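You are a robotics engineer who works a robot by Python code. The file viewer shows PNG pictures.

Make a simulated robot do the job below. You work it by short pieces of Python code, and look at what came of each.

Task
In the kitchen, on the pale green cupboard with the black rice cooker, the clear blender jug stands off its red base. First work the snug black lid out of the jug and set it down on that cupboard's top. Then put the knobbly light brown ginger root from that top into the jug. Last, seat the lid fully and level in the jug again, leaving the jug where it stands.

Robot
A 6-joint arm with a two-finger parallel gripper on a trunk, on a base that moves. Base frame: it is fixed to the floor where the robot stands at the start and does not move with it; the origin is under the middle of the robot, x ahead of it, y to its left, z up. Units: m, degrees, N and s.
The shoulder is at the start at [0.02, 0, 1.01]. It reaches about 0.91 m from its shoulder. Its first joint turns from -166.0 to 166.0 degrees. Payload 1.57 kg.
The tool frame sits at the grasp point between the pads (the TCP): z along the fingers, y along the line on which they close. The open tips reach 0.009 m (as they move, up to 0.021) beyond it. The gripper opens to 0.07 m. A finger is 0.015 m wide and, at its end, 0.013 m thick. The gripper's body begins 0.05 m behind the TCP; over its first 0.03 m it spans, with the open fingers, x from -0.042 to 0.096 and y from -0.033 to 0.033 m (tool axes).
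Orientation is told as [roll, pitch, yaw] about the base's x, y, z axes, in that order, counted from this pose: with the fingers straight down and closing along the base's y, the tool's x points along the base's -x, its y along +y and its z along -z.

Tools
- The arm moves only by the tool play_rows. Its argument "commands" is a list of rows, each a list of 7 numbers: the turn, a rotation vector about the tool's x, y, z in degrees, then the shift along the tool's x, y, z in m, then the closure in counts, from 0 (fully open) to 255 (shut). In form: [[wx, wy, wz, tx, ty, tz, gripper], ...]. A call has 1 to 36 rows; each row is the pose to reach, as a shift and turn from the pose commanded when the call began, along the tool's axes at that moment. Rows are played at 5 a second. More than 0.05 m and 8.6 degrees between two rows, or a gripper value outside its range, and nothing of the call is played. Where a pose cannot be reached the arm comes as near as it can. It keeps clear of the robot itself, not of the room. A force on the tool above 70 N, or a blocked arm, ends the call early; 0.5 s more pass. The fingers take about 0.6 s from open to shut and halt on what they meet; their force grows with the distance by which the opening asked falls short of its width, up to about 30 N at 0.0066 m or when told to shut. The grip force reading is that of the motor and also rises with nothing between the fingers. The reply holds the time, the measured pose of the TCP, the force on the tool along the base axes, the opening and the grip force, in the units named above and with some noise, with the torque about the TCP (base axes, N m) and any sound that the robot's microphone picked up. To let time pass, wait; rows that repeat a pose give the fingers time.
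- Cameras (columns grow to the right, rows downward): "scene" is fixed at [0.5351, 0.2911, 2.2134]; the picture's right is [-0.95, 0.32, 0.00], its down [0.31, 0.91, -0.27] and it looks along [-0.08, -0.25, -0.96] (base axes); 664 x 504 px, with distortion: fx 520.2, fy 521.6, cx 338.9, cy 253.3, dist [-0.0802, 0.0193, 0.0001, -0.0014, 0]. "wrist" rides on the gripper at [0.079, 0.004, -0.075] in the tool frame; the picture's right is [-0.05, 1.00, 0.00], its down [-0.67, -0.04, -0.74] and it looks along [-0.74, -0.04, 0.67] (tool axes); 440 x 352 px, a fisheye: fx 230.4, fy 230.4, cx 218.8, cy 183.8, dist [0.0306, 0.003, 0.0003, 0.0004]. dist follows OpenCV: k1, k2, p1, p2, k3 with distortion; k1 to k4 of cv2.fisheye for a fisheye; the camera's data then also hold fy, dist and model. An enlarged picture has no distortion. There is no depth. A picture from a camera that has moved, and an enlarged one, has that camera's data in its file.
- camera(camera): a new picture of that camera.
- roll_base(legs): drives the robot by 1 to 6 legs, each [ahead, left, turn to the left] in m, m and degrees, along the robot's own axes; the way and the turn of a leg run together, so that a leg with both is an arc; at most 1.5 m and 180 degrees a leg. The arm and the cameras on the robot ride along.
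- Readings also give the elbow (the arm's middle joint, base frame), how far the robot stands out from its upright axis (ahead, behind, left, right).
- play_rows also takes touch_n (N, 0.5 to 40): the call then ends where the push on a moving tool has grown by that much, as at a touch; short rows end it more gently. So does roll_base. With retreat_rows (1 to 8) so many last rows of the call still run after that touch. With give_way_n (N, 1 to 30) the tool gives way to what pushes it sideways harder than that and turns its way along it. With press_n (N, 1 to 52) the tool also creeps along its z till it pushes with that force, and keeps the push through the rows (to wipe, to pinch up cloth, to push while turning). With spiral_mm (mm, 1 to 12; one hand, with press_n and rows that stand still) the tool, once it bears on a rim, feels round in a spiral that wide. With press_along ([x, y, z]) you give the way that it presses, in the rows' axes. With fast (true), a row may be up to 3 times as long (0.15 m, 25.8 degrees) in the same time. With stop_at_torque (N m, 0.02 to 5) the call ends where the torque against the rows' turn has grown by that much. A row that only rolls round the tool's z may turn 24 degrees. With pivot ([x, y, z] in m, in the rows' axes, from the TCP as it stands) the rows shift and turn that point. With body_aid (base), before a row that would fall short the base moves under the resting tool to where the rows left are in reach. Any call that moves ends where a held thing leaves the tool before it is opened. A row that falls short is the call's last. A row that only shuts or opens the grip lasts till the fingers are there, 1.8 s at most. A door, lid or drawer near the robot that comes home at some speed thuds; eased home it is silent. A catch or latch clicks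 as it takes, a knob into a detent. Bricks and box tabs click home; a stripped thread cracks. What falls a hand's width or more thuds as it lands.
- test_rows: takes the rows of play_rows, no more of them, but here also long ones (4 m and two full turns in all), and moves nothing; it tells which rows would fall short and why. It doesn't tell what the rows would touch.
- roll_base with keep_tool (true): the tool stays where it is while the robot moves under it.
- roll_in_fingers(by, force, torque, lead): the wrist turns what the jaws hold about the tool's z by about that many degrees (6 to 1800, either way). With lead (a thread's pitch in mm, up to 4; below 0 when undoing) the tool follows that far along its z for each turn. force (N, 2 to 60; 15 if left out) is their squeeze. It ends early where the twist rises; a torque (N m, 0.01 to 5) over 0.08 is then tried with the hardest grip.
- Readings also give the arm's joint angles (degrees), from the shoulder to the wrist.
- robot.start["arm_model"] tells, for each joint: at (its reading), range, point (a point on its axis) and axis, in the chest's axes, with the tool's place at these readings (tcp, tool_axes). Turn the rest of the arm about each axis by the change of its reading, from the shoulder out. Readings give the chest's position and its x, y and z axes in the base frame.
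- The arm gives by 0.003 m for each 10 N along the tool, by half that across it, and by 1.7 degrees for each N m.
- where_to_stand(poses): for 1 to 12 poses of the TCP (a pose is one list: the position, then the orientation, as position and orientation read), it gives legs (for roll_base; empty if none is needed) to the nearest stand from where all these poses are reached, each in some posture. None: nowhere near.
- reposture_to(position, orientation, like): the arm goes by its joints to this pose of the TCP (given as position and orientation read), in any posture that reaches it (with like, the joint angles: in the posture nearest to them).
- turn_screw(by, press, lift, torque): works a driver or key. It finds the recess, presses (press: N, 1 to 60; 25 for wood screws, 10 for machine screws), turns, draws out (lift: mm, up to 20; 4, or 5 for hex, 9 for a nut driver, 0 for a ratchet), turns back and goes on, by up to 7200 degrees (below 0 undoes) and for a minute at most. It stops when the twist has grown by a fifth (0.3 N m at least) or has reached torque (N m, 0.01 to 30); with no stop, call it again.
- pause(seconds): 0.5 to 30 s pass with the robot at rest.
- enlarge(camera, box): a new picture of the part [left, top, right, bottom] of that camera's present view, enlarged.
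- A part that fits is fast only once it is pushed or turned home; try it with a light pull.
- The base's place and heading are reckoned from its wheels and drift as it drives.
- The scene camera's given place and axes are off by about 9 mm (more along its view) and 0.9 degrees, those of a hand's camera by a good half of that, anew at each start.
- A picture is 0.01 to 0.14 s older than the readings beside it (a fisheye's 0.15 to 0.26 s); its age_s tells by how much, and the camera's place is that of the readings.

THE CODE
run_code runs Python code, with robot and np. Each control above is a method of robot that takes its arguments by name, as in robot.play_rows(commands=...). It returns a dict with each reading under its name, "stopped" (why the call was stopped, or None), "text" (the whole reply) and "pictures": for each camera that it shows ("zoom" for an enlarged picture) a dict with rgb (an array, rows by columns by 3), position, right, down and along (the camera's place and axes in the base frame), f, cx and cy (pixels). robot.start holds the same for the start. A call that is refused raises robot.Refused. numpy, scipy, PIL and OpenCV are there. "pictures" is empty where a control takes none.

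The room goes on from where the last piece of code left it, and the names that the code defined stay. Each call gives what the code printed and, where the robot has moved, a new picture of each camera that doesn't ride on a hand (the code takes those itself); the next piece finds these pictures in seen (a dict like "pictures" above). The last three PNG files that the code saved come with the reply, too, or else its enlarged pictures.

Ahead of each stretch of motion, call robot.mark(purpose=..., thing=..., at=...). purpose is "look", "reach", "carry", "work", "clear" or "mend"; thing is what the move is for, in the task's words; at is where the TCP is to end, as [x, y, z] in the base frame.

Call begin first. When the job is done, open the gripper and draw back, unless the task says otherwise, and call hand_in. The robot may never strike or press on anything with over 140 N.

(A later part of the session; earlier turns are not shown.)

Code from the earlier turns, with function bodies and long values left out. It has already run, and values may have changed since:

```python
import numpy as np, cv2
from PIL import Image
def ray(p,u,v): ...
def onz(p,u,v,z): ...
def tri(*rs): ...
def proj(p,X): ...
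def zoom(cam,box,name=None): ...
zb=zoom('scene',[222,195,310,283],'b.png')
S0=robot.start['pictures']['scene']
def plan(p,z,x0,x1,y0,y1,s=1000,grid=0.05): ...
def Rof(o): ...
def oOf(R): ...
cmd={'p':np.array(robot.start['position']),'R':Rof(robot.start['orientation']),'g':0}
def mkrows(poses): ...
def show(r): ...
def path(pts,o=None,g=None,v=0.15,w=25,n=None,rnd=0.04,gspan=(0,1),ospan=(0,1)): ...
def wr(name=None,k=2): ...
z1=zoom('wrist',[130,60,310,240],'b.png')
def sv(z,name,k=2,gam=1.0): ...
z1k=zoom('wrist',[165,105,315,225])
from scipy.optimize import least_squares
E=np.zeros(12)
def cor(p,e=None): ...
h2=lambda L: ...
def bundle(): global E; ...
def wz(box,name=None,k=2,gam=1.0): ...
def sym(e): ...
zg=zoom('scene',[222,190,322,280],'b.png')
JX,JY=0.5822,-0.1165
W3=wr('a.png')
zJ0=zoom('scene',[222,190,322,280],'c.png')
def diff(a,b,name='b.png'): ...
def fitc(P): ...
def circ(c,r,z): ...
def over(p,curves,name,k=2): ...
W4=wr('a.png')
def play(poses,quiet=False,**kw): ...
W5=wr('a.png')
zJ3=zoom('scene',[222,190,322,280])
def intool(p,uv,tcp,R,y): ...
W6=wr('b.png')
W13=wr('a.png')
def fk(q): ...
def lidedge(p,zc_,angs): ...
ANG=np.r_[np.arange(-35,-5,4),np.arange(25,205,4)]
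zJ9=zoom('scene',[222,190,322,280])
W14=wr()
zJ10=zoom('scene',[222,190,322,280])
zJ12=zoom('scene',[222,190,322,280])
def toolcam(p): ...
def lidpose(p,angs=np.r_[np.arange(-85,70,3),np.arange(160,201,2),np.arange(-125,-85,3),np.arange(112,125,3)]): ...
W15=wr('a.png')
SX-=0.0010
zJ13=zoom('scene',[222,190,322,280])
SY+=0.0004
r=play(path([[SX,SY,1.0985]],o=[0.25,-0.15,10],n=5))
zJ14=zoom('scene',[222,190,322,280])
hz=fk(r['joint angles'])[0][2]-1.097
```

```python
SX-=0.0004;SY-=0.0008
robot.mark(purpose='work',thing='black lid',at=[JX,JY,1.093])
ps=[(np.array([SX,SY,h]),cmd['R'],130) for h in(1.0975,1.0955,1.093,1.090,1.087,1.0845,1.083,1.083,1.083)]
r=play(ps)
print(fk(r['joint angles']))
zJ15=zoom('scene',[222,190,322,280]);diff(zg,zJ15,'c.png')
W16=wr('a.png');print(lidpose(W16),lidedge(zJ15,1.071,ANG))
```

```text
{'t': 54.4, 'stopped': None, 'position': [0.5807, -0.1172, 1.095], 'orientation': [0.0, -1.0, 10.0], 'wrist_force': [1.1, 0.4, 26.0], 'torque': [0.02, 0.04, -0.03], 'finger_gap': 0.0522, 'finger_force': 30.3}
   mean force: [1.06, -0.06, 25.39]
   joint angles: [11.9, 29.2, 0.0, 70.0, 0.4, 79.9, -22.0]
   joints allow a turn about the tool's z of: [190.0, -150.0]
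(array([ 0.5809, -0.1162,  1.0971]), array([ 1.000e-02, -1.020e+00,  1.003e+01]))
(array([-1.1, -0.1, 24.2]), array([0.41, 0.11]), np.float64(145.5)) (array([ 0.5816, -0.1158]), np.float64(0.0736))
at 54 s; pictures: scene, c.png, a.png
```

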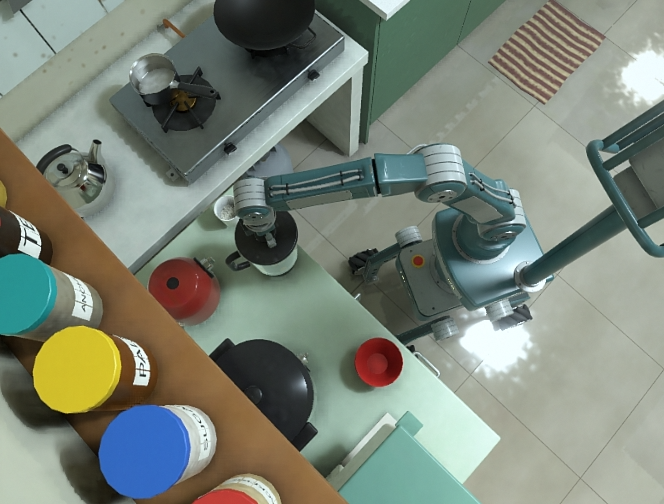

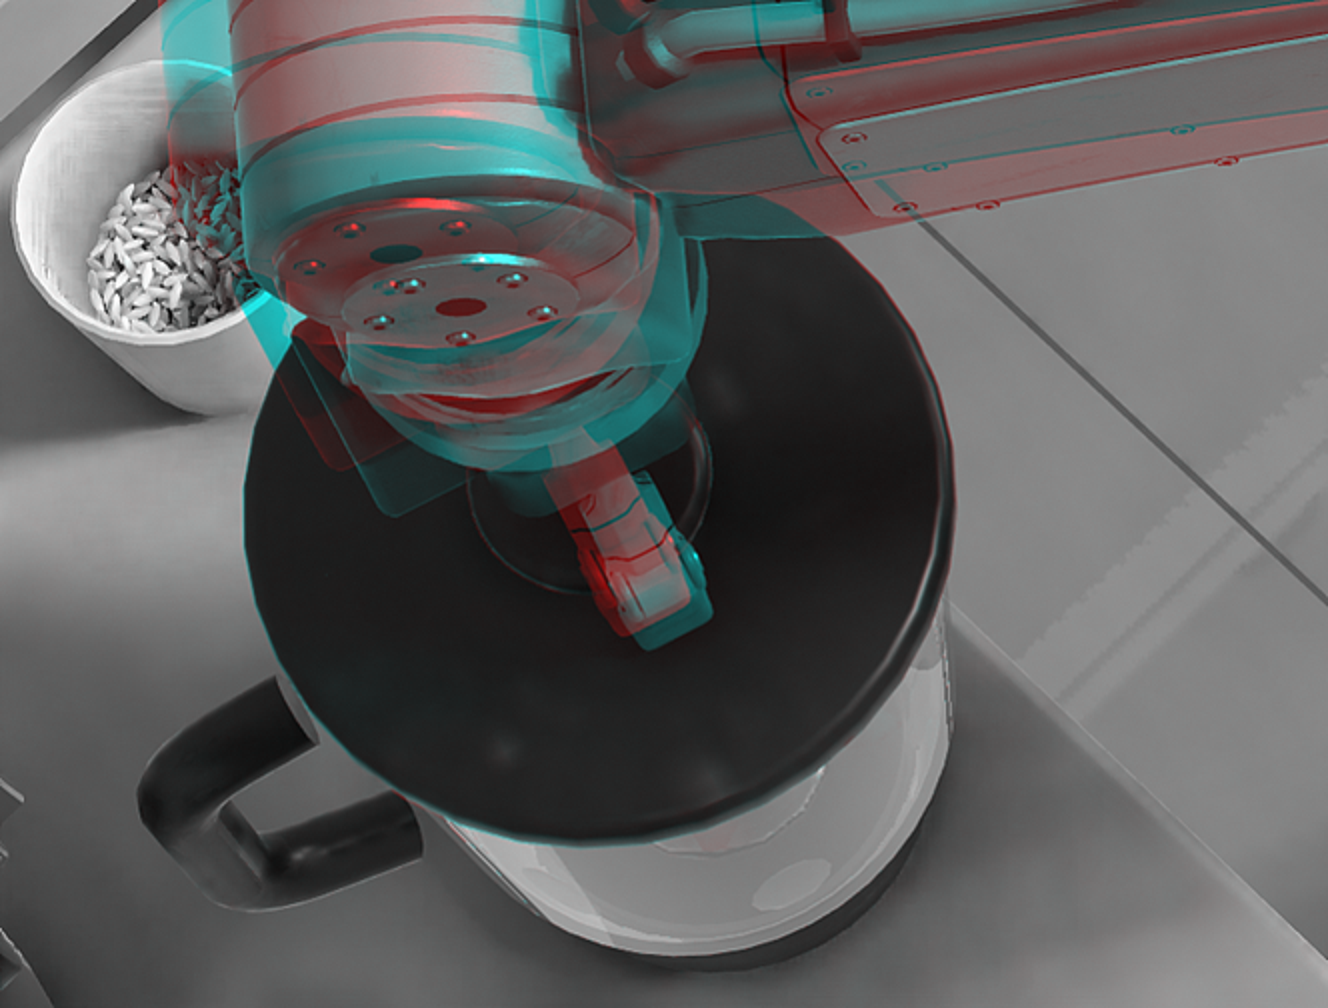

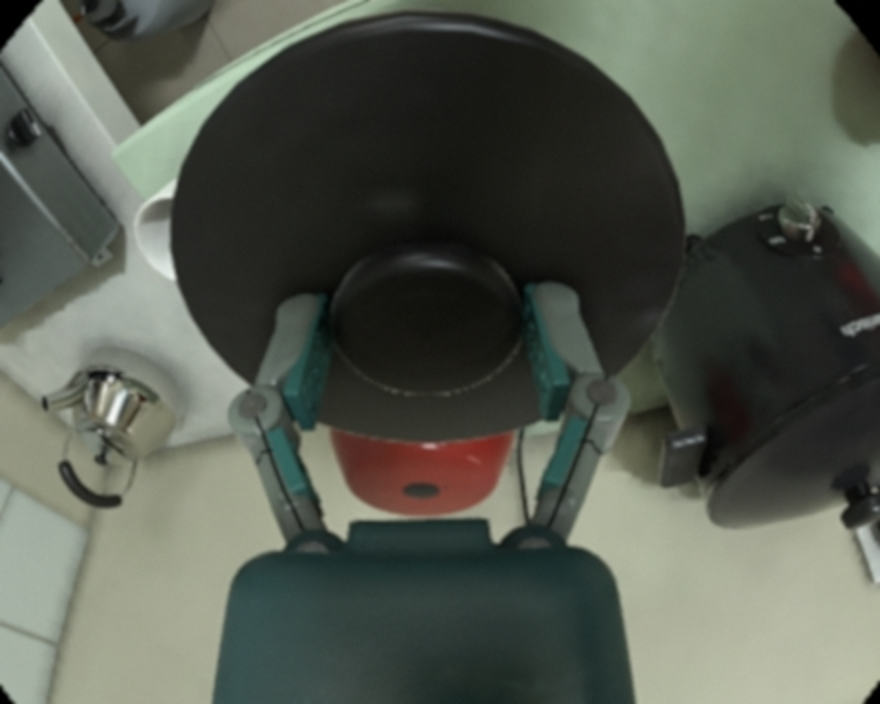

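```python
robot.mark(purpose='work',thing='black lid',at=[JX,JY,1.095])
r=play([(np.array([SX,SY,h]),cmd['R'],130) for h in(1.0805,1.078,1.076,1.076)])
print(fk(r['joint angles']),lidpose(wr()),lidedge(zoom('scene',[222,190,322,280]),1.071,ANG))
ps=path([[SX,SY,1.0985]],n=7);ps+=[ps[-1]]*2
r=play(ps)
zJ16=zoom('scene',[222,190,322,280]);diff(zg,zJ16,'c.png')
print(fk(r['joint angles']),lidpose(wr()),lidedge(zJ16,1.071,ANG))
```

```text
{'t': 55.3, 'stopped': None, 'position': [0.5803, -0.1171, 1.0929], 'orientation': [0.0, -1.0, 10.0], 'wrist_force': [-1.4, -1.0, 37.0], 'torque': [0.04, 0.13, 0.05], 'finger_gap': 0.0522, 'finger_force': 29.7}
   joint angles: [11.9, 29.4, 0.0, 70.1, 0.3, 79.7, -21.9]
   joints allow a turn about the tool's z of: [190.0, -150.0]
(array([ 0.5814, -0.1166,  1.0945]), array([-0.04, -0.89,  9.95])) (array([-1.1,  0. , 22.7]), array([ 0.41, -0.03]), np.float64(138.6)) (array([ 0.5816, -0.1158]), np.float64(0.0736))
{'t': 57.2, 'stopped': None, 'position': [0.5819, -0.1168, 1.098], 'orientation': [0.3, -0.2, 10.0], 'wrist_force': [-0.3, -1.1, -0.2], 'torque': [0.0, 0.01, 0.02], 'finger_gap': 0.0522, 'finger_force': 29.3}
   mean force: [0.25, 0.52, -0.92]
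   joint angles: [12.0, 29.6, 0.0, 68.8, 0.4, 81.4, -22.0]
   joints allow a turn about the tool's z of: [190.0, -150.0]
(array([ 0.5806, -0.1171,  1.1006]), array([ 0.27, -0.37,  9.94])) (array([-1.2, -0. , 22.8]), array([-0.16,  0.05]), np.float64(147.5)) (array([ 0.5831, -0.1183]), np.float64(0.0737))
at 57 s; pictures: scene, c.png
```

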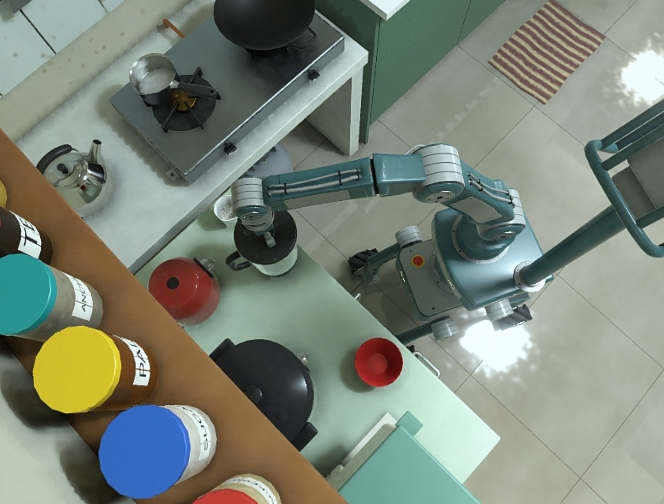

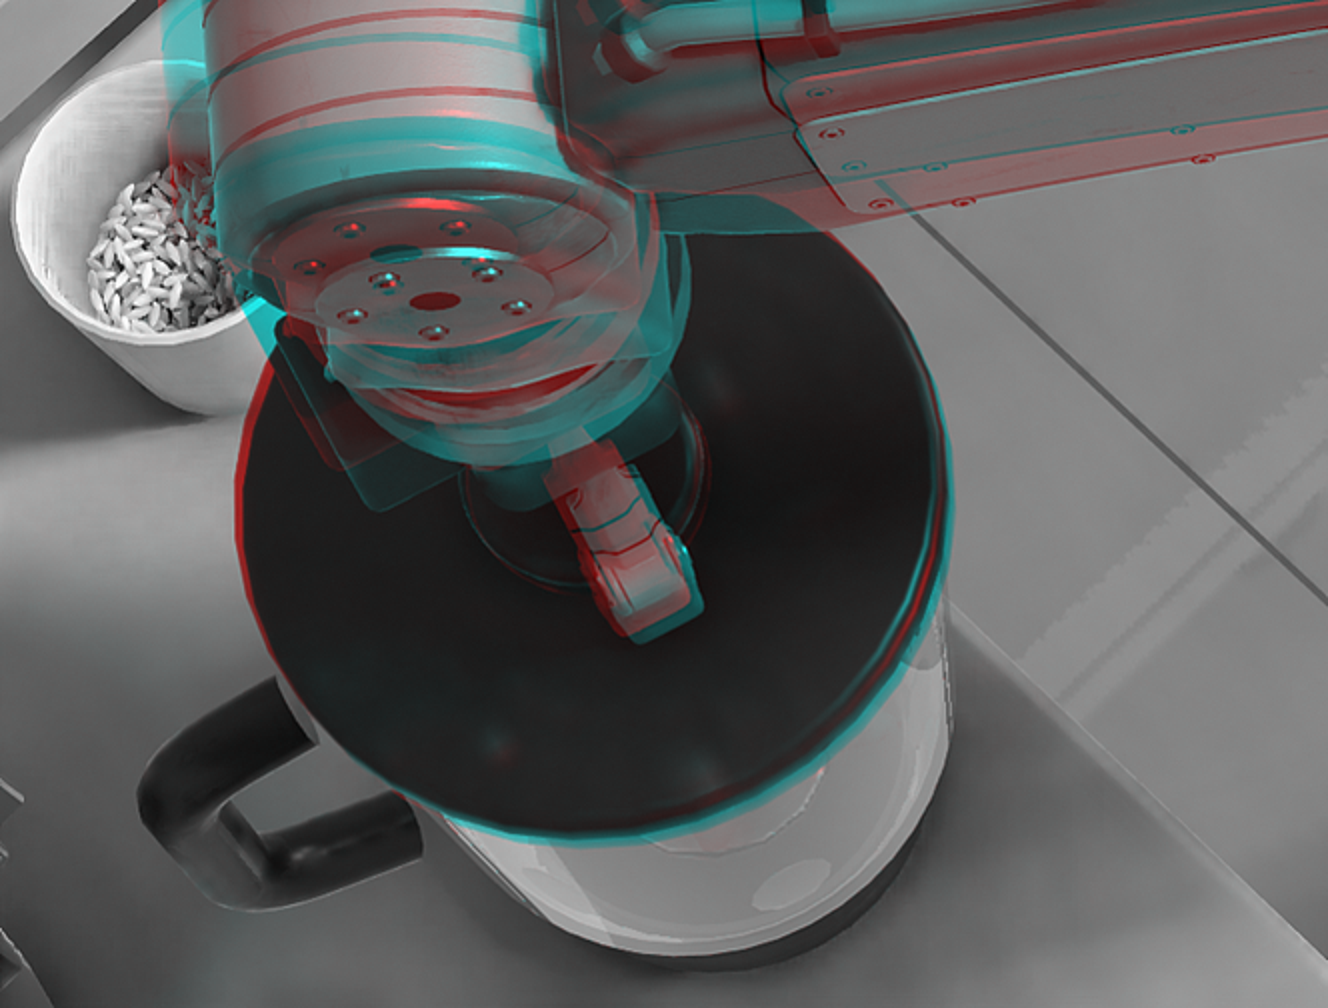

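```python
robot.mark(purpose='work',thing='black lid',at=[JX,JY,1.093])
SY+=0.0008
ps=[(np.array([SX,SY,h]),cmd['R'],130) for h in(1.102,1.110,1.116,1.117,1.112,1.104,1.0985,1.0965)]
r=play(ps)
f_=fk(r['joint angles']);print(f_)
zJ17=zoom('scene',[222,190,322,280]);diff(zg,zJ17,'c.png')
hz=f_[0][2]-1.0955
print(hz,lidedge(zJ17,1.071+hz,ANG),lidedge(zg,1.071,ANG))
```

```text
{'t': 59.0, 'stopped': None, 'position': [0.5799, -0.1147, 1.0948], 'orientation': [0.3, -0.2, 10.0], 'wrist_force': [-0.2, 1.0, -0.9], 'torque': [-0.01, 0.01, -0.01], 'finger_gap': 0.0522, 'finger_force': 29.9}
   joint angles: [11.8, 29.4, 0.0, 69.8, 0.4, 80.7, -21.9]
   joints allow a turn about the tool's z of: [190.0, -150.0]
(array([ 0.5795, -0.1149,  1.0963]), array([ 0.31, -0.28, 10.03]))
0.0008000000000001339 (array([ 0.5817, -0.1149]), np.float64(0.0736)) (array([ 0.5821, -0.1157]), np.float64(0.0736))
at 59 s; pictures: scene, c.png
```

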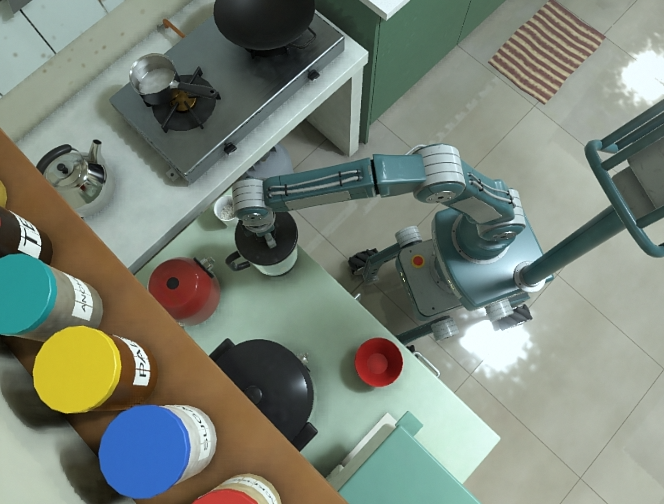

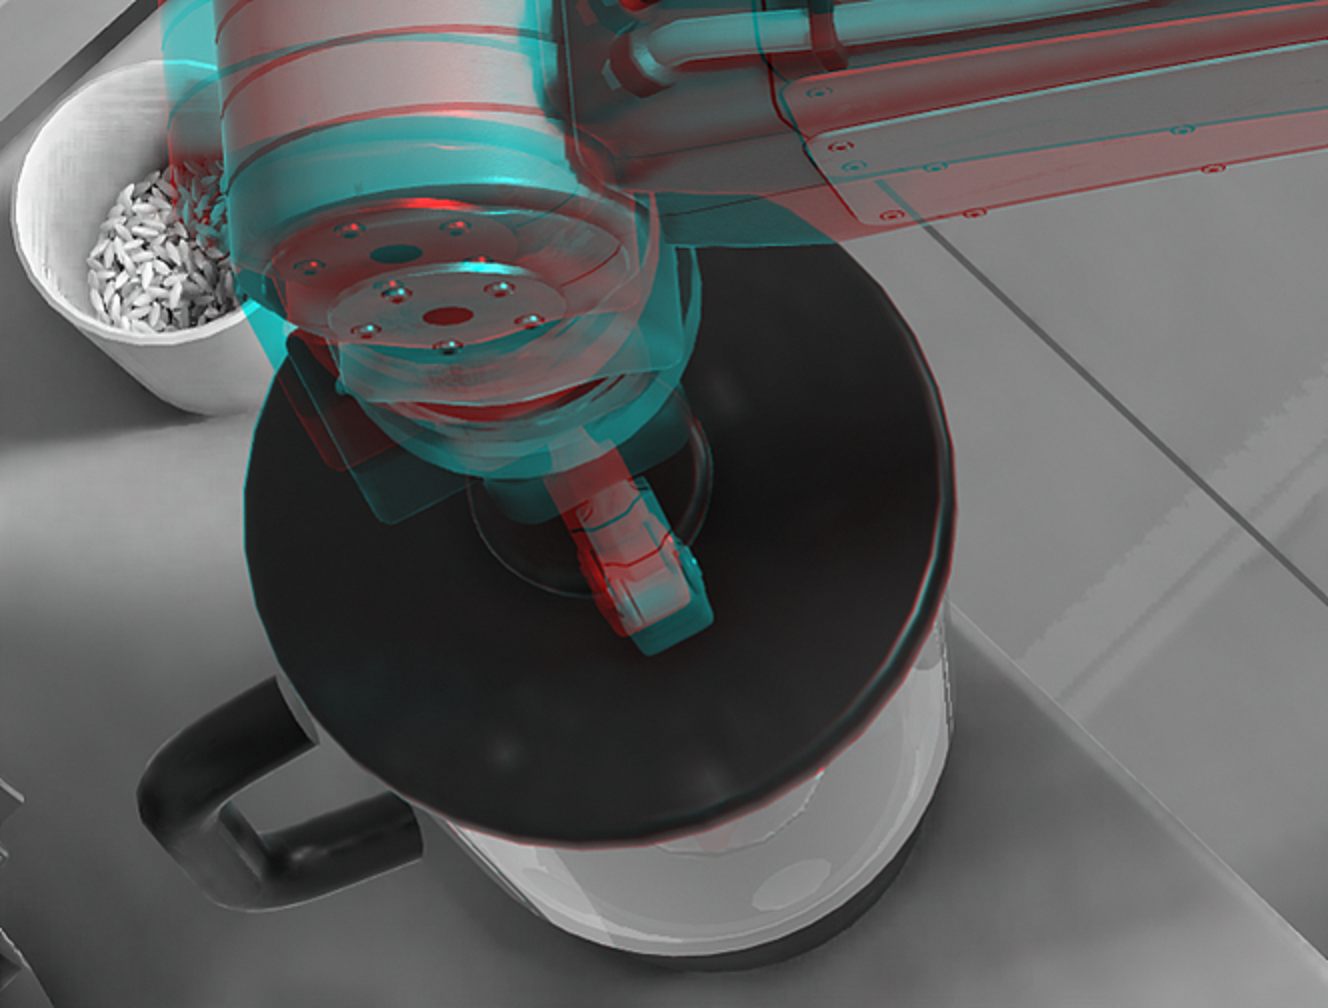

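```python
robot.mark(purpose='work',thing='black lid',at=[JX,JY,1.093])
SX+=0.0003;SY-=0.0003
r=play([(np.array([SX,SY,h]),cmd['R'],130) for h in(1.0945,1.091,1.087,1.083,1.0795,1.0775,1.0775,1.0775)])
print(fk(r['joint angles']),lidpose(wr()))
r=play(path([[SX,SY,1.0905]],n=4))
zJ18=zoom('scene',[222,190,322,280]);diff(zg,zJ18,'c.png')
print(fk(r['joint angles']),lidpose(wr()),lidedge(zJ18,1.071,ANG))
```

```text
{'t': 60.7, 'stopped': None, 'position': [0.5801, -0.1156, 1.0937], 'orientation': [0.0, -0.8, 10.0], 'wrist_force': [2.6, -2.4, 31.5], 'torque': [0.04, 0.17, 0.01], 'finger_gap': 0.0522, 'finger_force': 30.1}
   mean force: [1.76, -2.21, 31.23]
   joint angles: [11.8, 29.4, 0.0, 70.1, 0.3, 79.9, -21.8]
   joints allow a turn about the tool's z of: [190.0, -150.0]
(array([ 0.5809, -0.1155,  1.0944]), array([ 0.03, -0.71,  9.95])) (array([-1.1,  0. , 22.7]), array([ 0.28, -0.07]), np.float64(136.1))
{'t': 61.8, 'stopped': None, 'position': [0.5818, -0.1149, 1.0939], 'orientation': [-0.1, -0.2, 10.0], 'wrist_force': [-2.8, -0.3, 8.2], 'torque': [-0.13, 0.01, 0.03], 'finger_gap': 0.0522, 'finger_force': 29.4}
   joint angles: [11.8, 29.5, 0.0, 69.7, 0.2, 80.4, -21.8]
   joints allow a turn about the tool's z of: [190.0, -150.0]
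(array([ 0.5808, -0.1158,  1.096 ]), array([ 0.02, -0.48,  9.97])) (array([-1.1,  0. , 22.8]), array([ 0.08, -0.1 ]), np.float64(129.6)) (array([ 0.5819, -0.1152]), np.float64(0.0736))
at 62 s; pictures: scene, c.png
```

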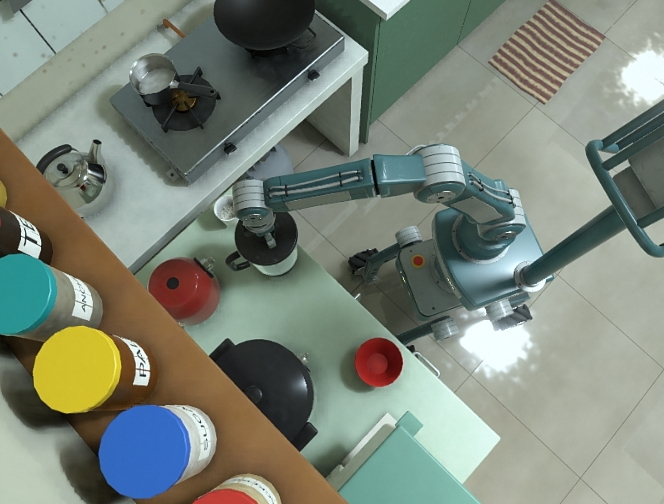

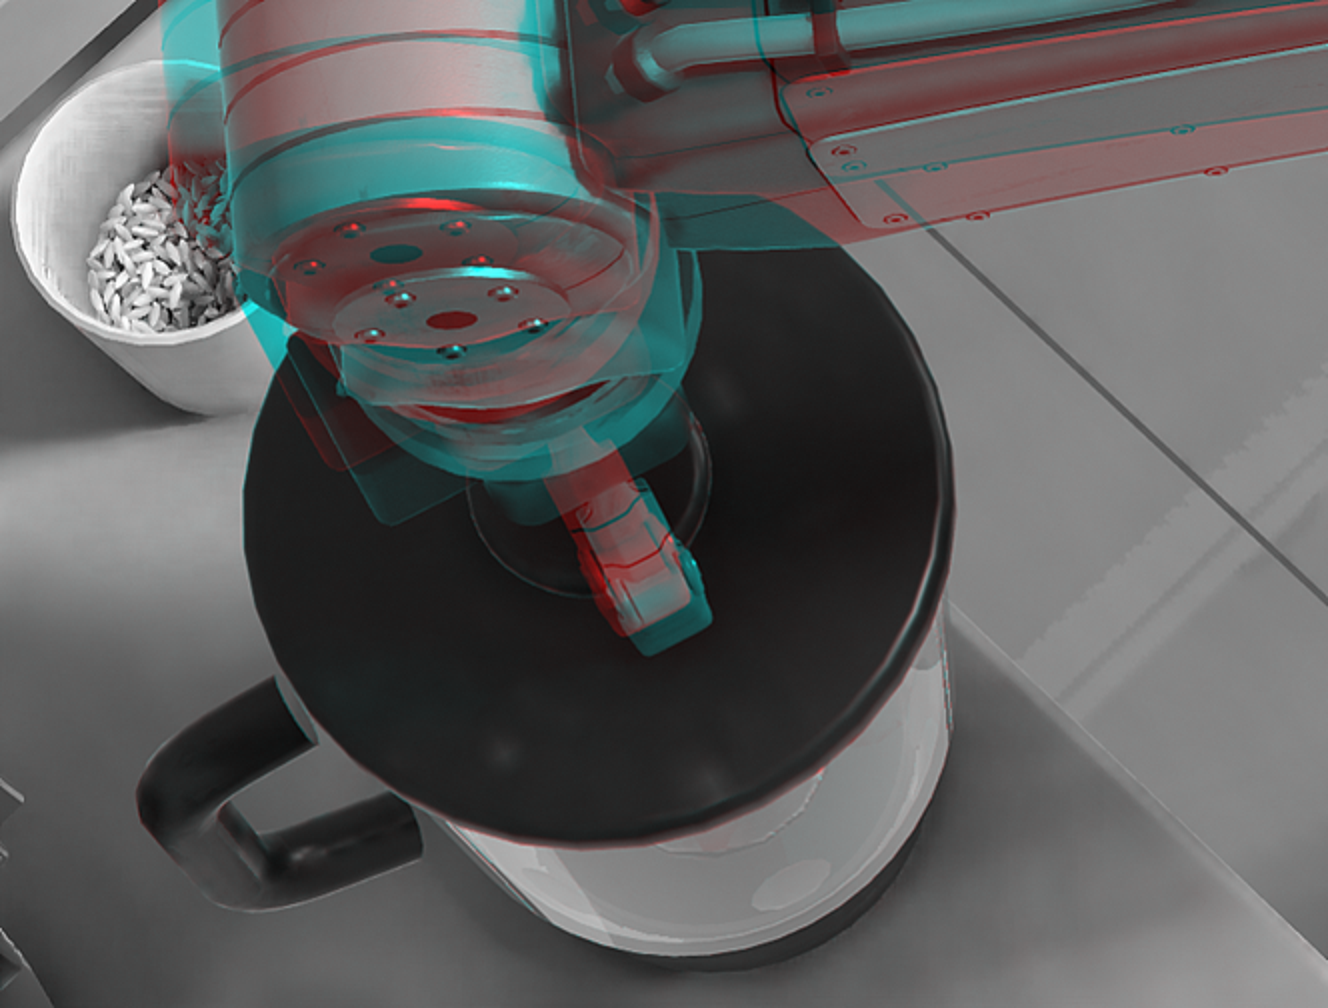

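```python
robot.mark(purpose='clear',thing='black lid',at=[0.48,-0.154,1.164])
q=np.array([SX,SY,1.092])
r=play([(q,cmd['R'],130),(q,cmd['R'],0)])
if r['finger_gap']>0.065:
    r=play(path([[SX,SY,1.15],[0.479,-0.152,1.165]],o=[0,0,10],v=0.11,rnd=0.03))
W17=wr('a.png')
zbe=zoom('scene',[222,195,310,283]);diff(zb,zbe,'b.png')
print(lidedge(zb,1.071,ANG),lidedge(zbe,1.071,ANG))
z1e=zoom('wrist',[130,60,310,240])
Image.fromarray(np.hstack([z1['rgb'],z1e['rgb']])).resize((1320,660),Image.BICUBIC).save('c.png')
```

```text
{'t': 62.4, 'stopped': None, 'position': [0.5811, -0.1159, 1.0897], 'orientation': [0.5, -0.4, 10.0], 'wrist_force': [0.0, 0.2, 0.6], 'torque': [0.02, -0.04, 0.02], 'finger_gap': 0.0702, 'finger_force': 0.1}
   joint angles: [11.9, 29.5, 0.0, 70.4, 0.6, 79.8, -22.0]
   joints allow a turn about the tool's z of: [190.0, -150.0]
{'t': 64.4, 'stopped': None, 'position': [0.4789, -0.1524, 1.1645], 'orientation': [0.0, -0.3, 10.0], 'wrist_force': [-0.7, -0.4, 1.0], 'torque': [-0.01, -0.03, 0.03], 'finger_gap': 0.0702, 'finger_force': 0.1}
   joint angles: [18.6, 13.5, 0.0, 81.9, 0.2, 84.2, -28.6]
   joints allow a turn about the tool's z of: [200.0, -140.0]
(array([ 0.5825, -0.1158]), np.float64(0.0733)) (array([ 0.5821, -0.1179]), np.float64(0.0733))
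at 64 s; pictures: scene, a.png, b.png, c.png
```

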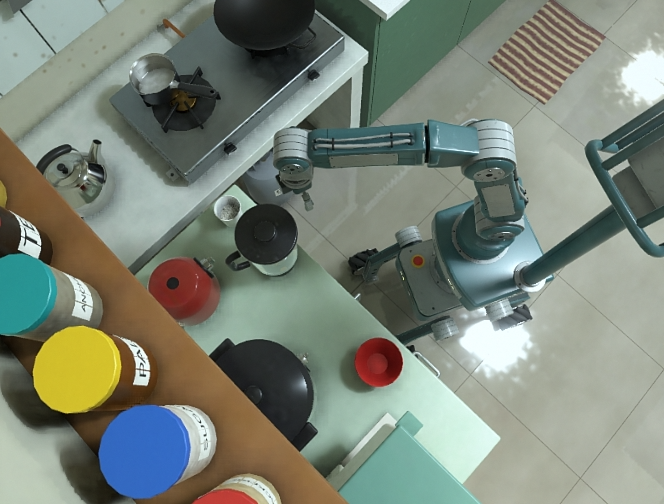

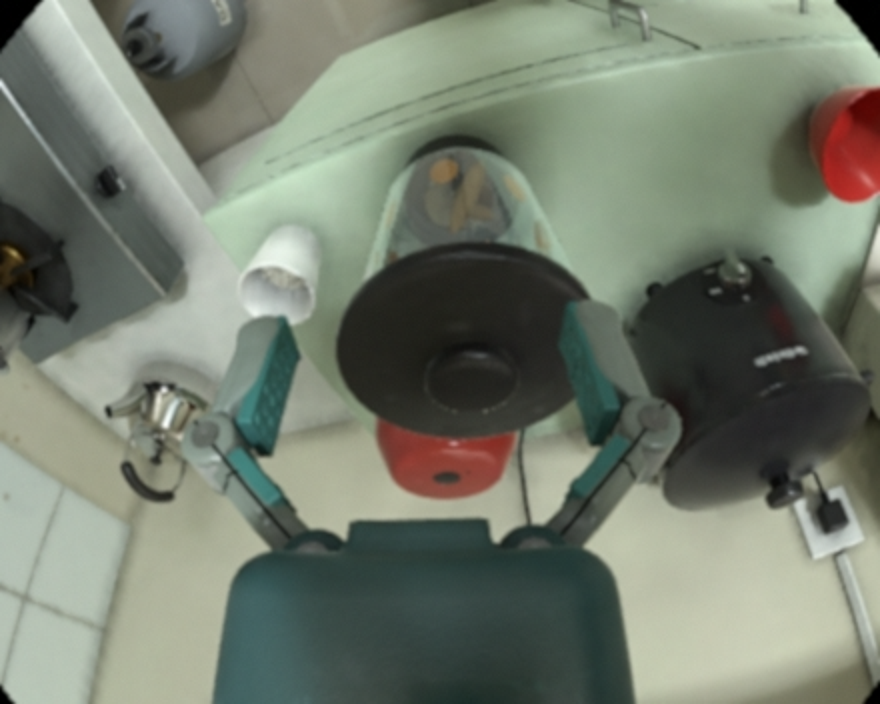

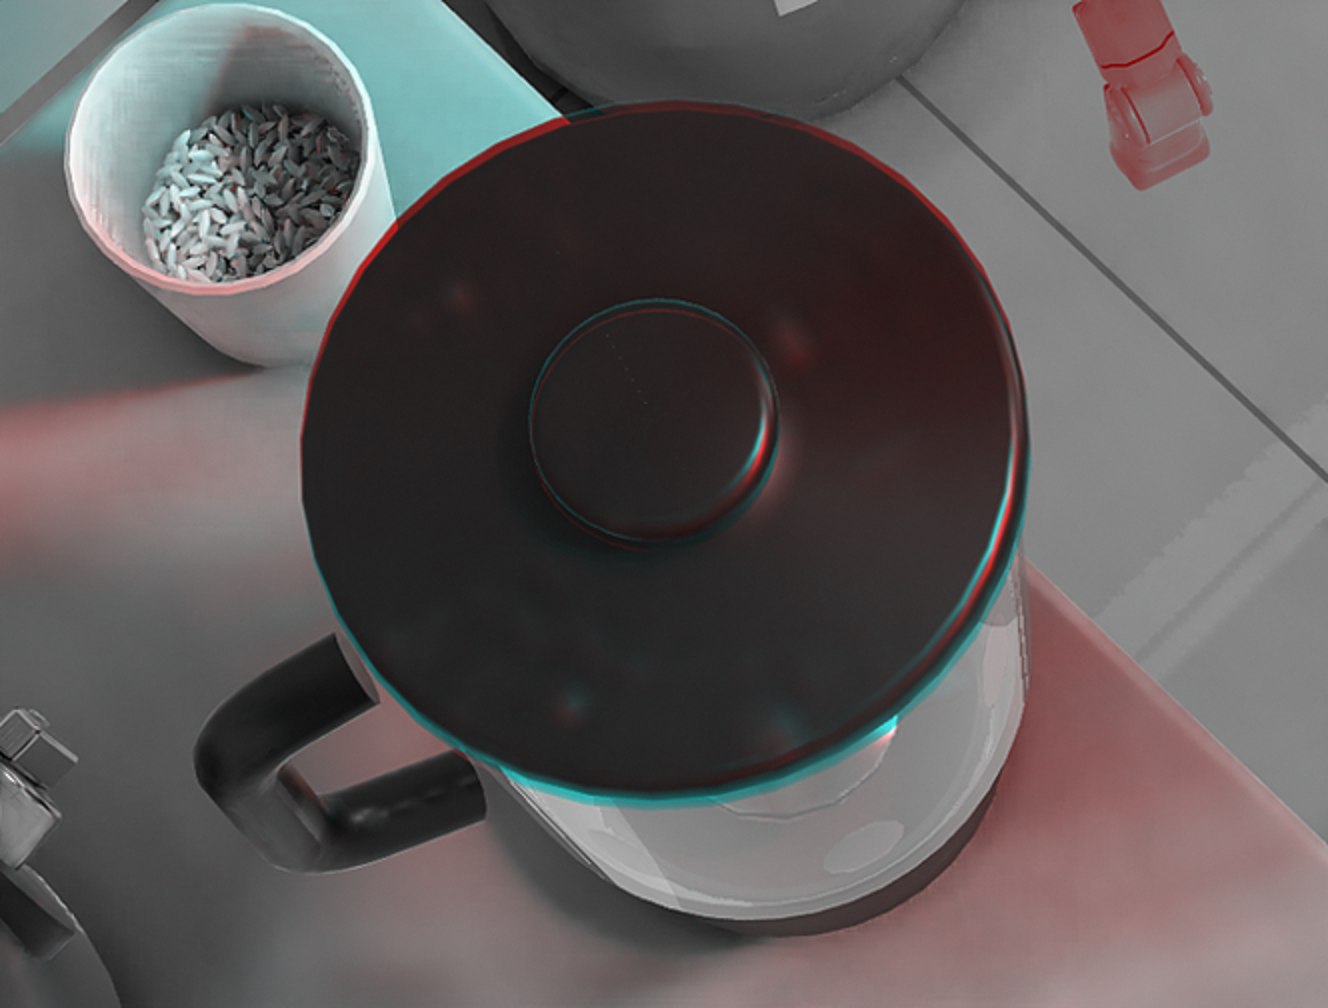

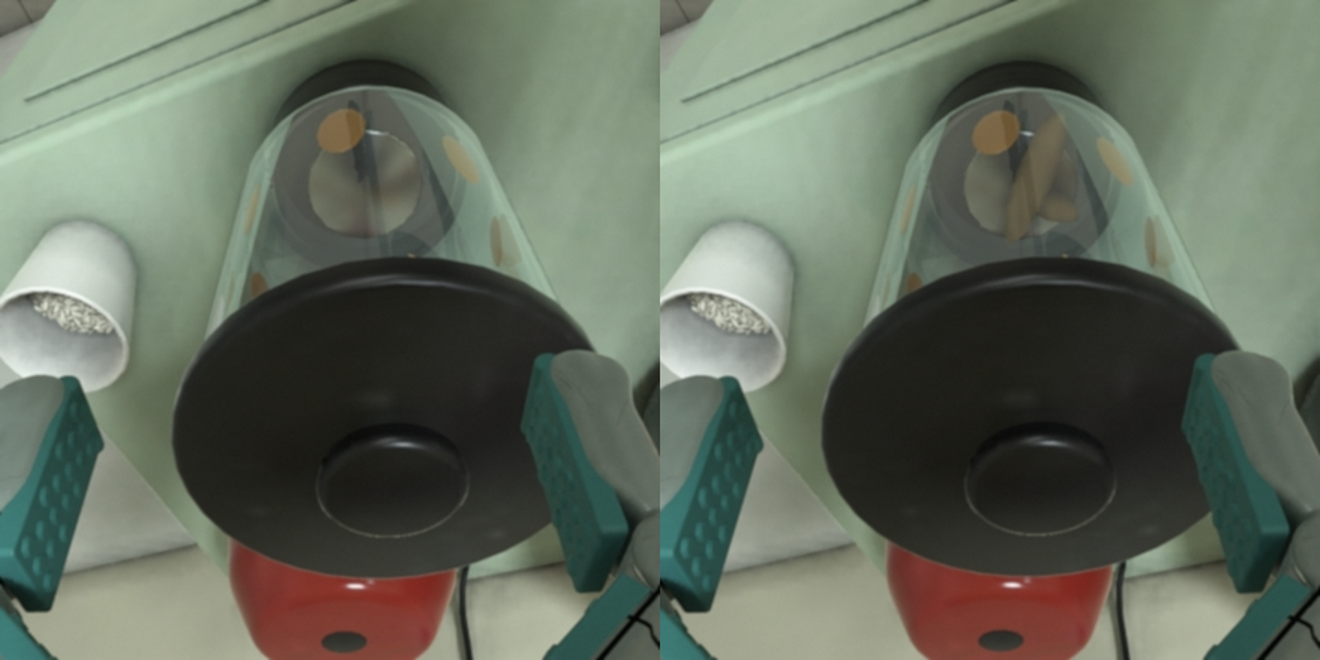

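```python
z1ke=zoom('wrist',[165,105,315,225]);z1ke['Rt']=Rof([0,0,10]);z1e['Rt']=z1ke['Rt'];W17['Rt']=z1ke['Rt']
def edges(p,angs):
    g=cv2.GaussianBlur(p['rgb'][...,0].astype(np.float32),(0,0),0.8);q=cor(p);rr=np.linspace(0.068,0.088,201);out=[]
    for a in np.radians(angs):
        X=np.c_[JX+rr*np.cos(a),JY+rr*np.sin(a),np.full(len(rr),1.071)]
        uv=proj(q,X).astype(np.float32);v=cv2.remap(g,uv[None,:,0],uv[None,:,1],cv2.INTER_CUBIC)[0]
        out.append(ray(q,*uv[np.argmax(np.convolve(np.gradient(v),np.hanning(11),'same'))]))
    return out
def fit3(rs):
    O=np.array([o for o,d in rs]);D=np.array([d for o,d in rs])
    def f(x):
        n=np.array([x[3],x[4],1.]);res=[]
        for dz in(-0.003,0.003):
            c=x[:3]+[0,0,dz];t=((c-O)@n)/(D@n);res.append(np.linalg.norm(O+D*t[:,None]-c,axis=1)-0.0728)
        return np.min(res,0)/0.0003
    s=least_squares(f,[JX,JY,1.071,0,0],loss='soft_l1',x_scale=0.01);return s.x[:3].round(4),np.degrees(s.x[3:]).round(2),round(s.cost,1)
AW=np.r_[np.arange(-225,60,4)];AS=np.r_[np.arange(-70,-5,4),np.arange(25,225,4)]
print('start',fit3(edges(zb,AS)+edges(z1k,AW)))
print('end  ',fit3(edges(zbe,AS)+edges(z1ke,AW)))
Se=robot.camera(camera='scene')['pictures']['scene'];diff(S0,Se,'a.png')
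sv(z1ke,'b.png',2,0.55)
```

```text
start (array([ 0.5816, -0.1165,  1.0695]), array([-1.48,  0.13]), np.float64(216.2))
end   (array([ 0.5812, -0.1185,  1.0674]), array([-1.53, -0.3 ]), np.float64(354.8))
at 64 s; pictures: a.png, b.png
```

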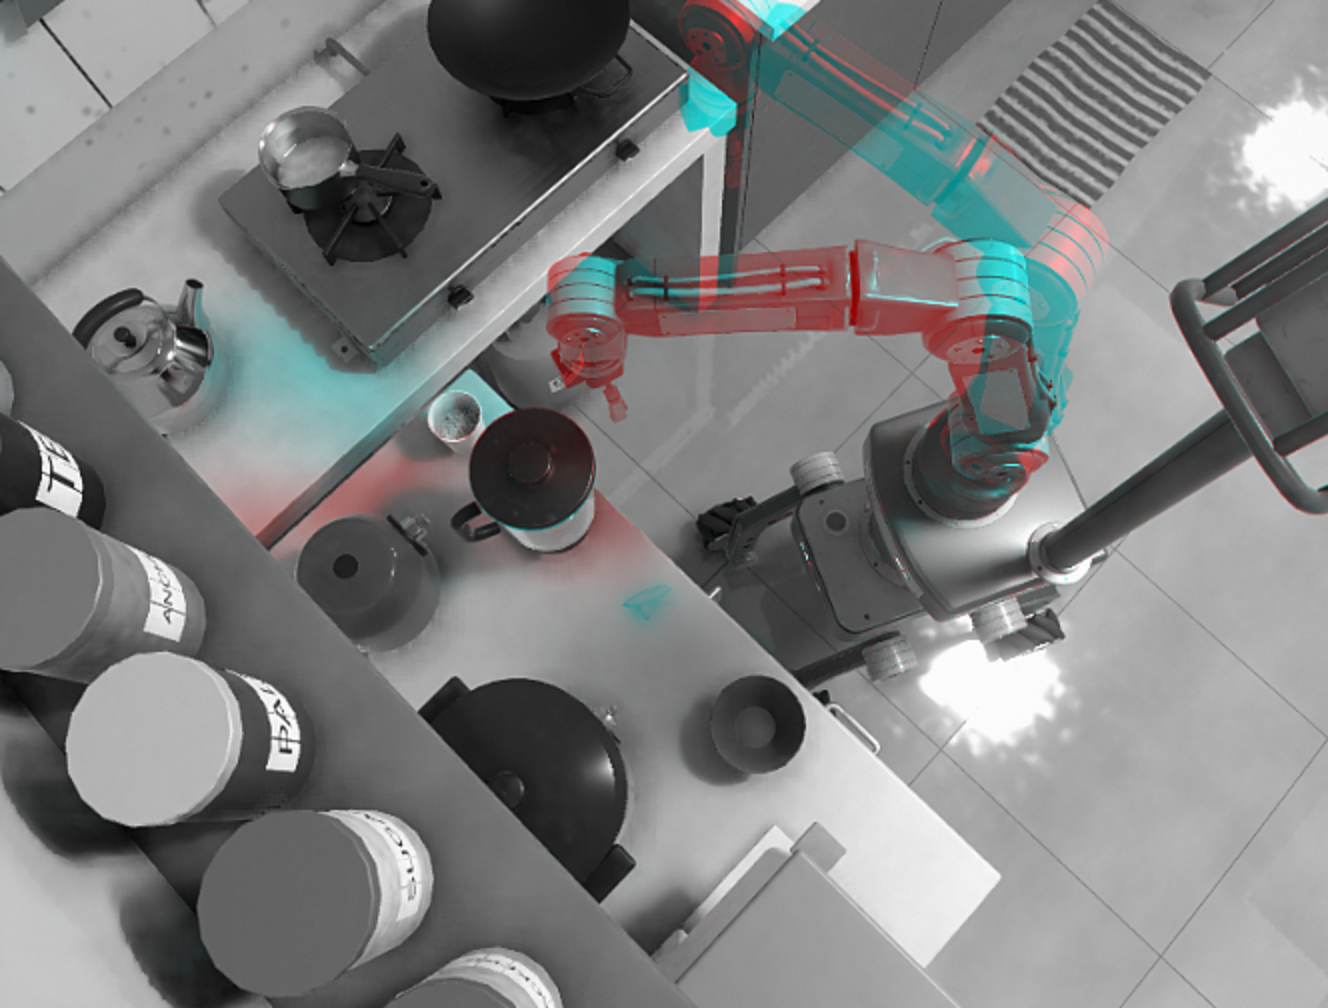

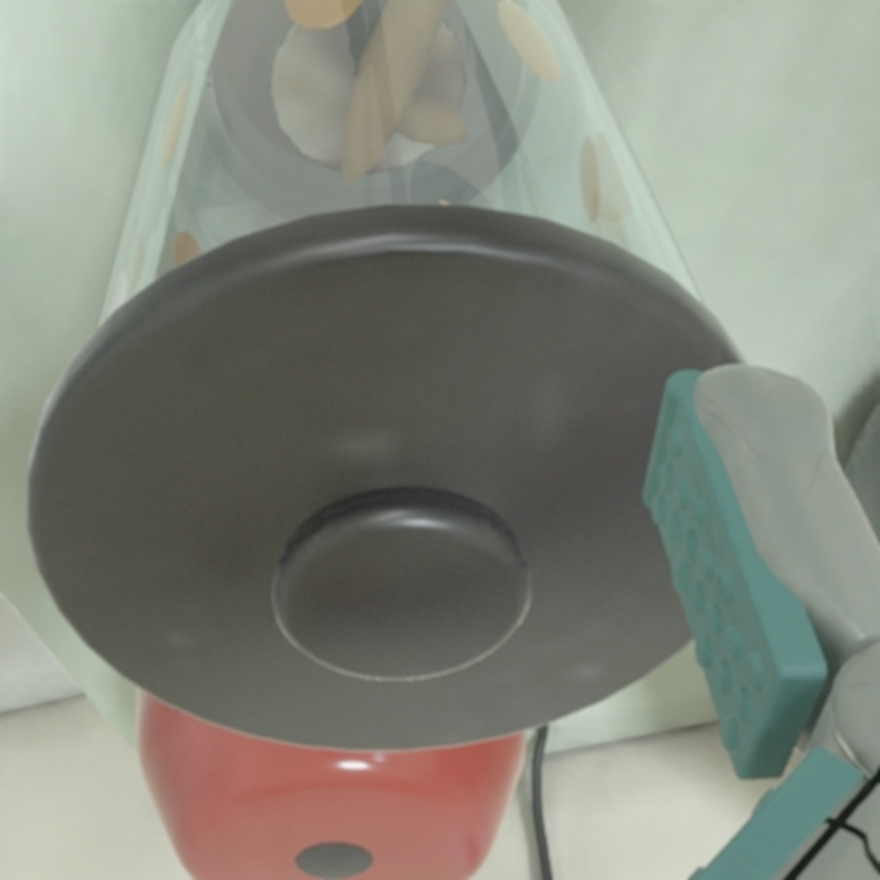

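Request:
hand_in()

```text
Handed in.
```

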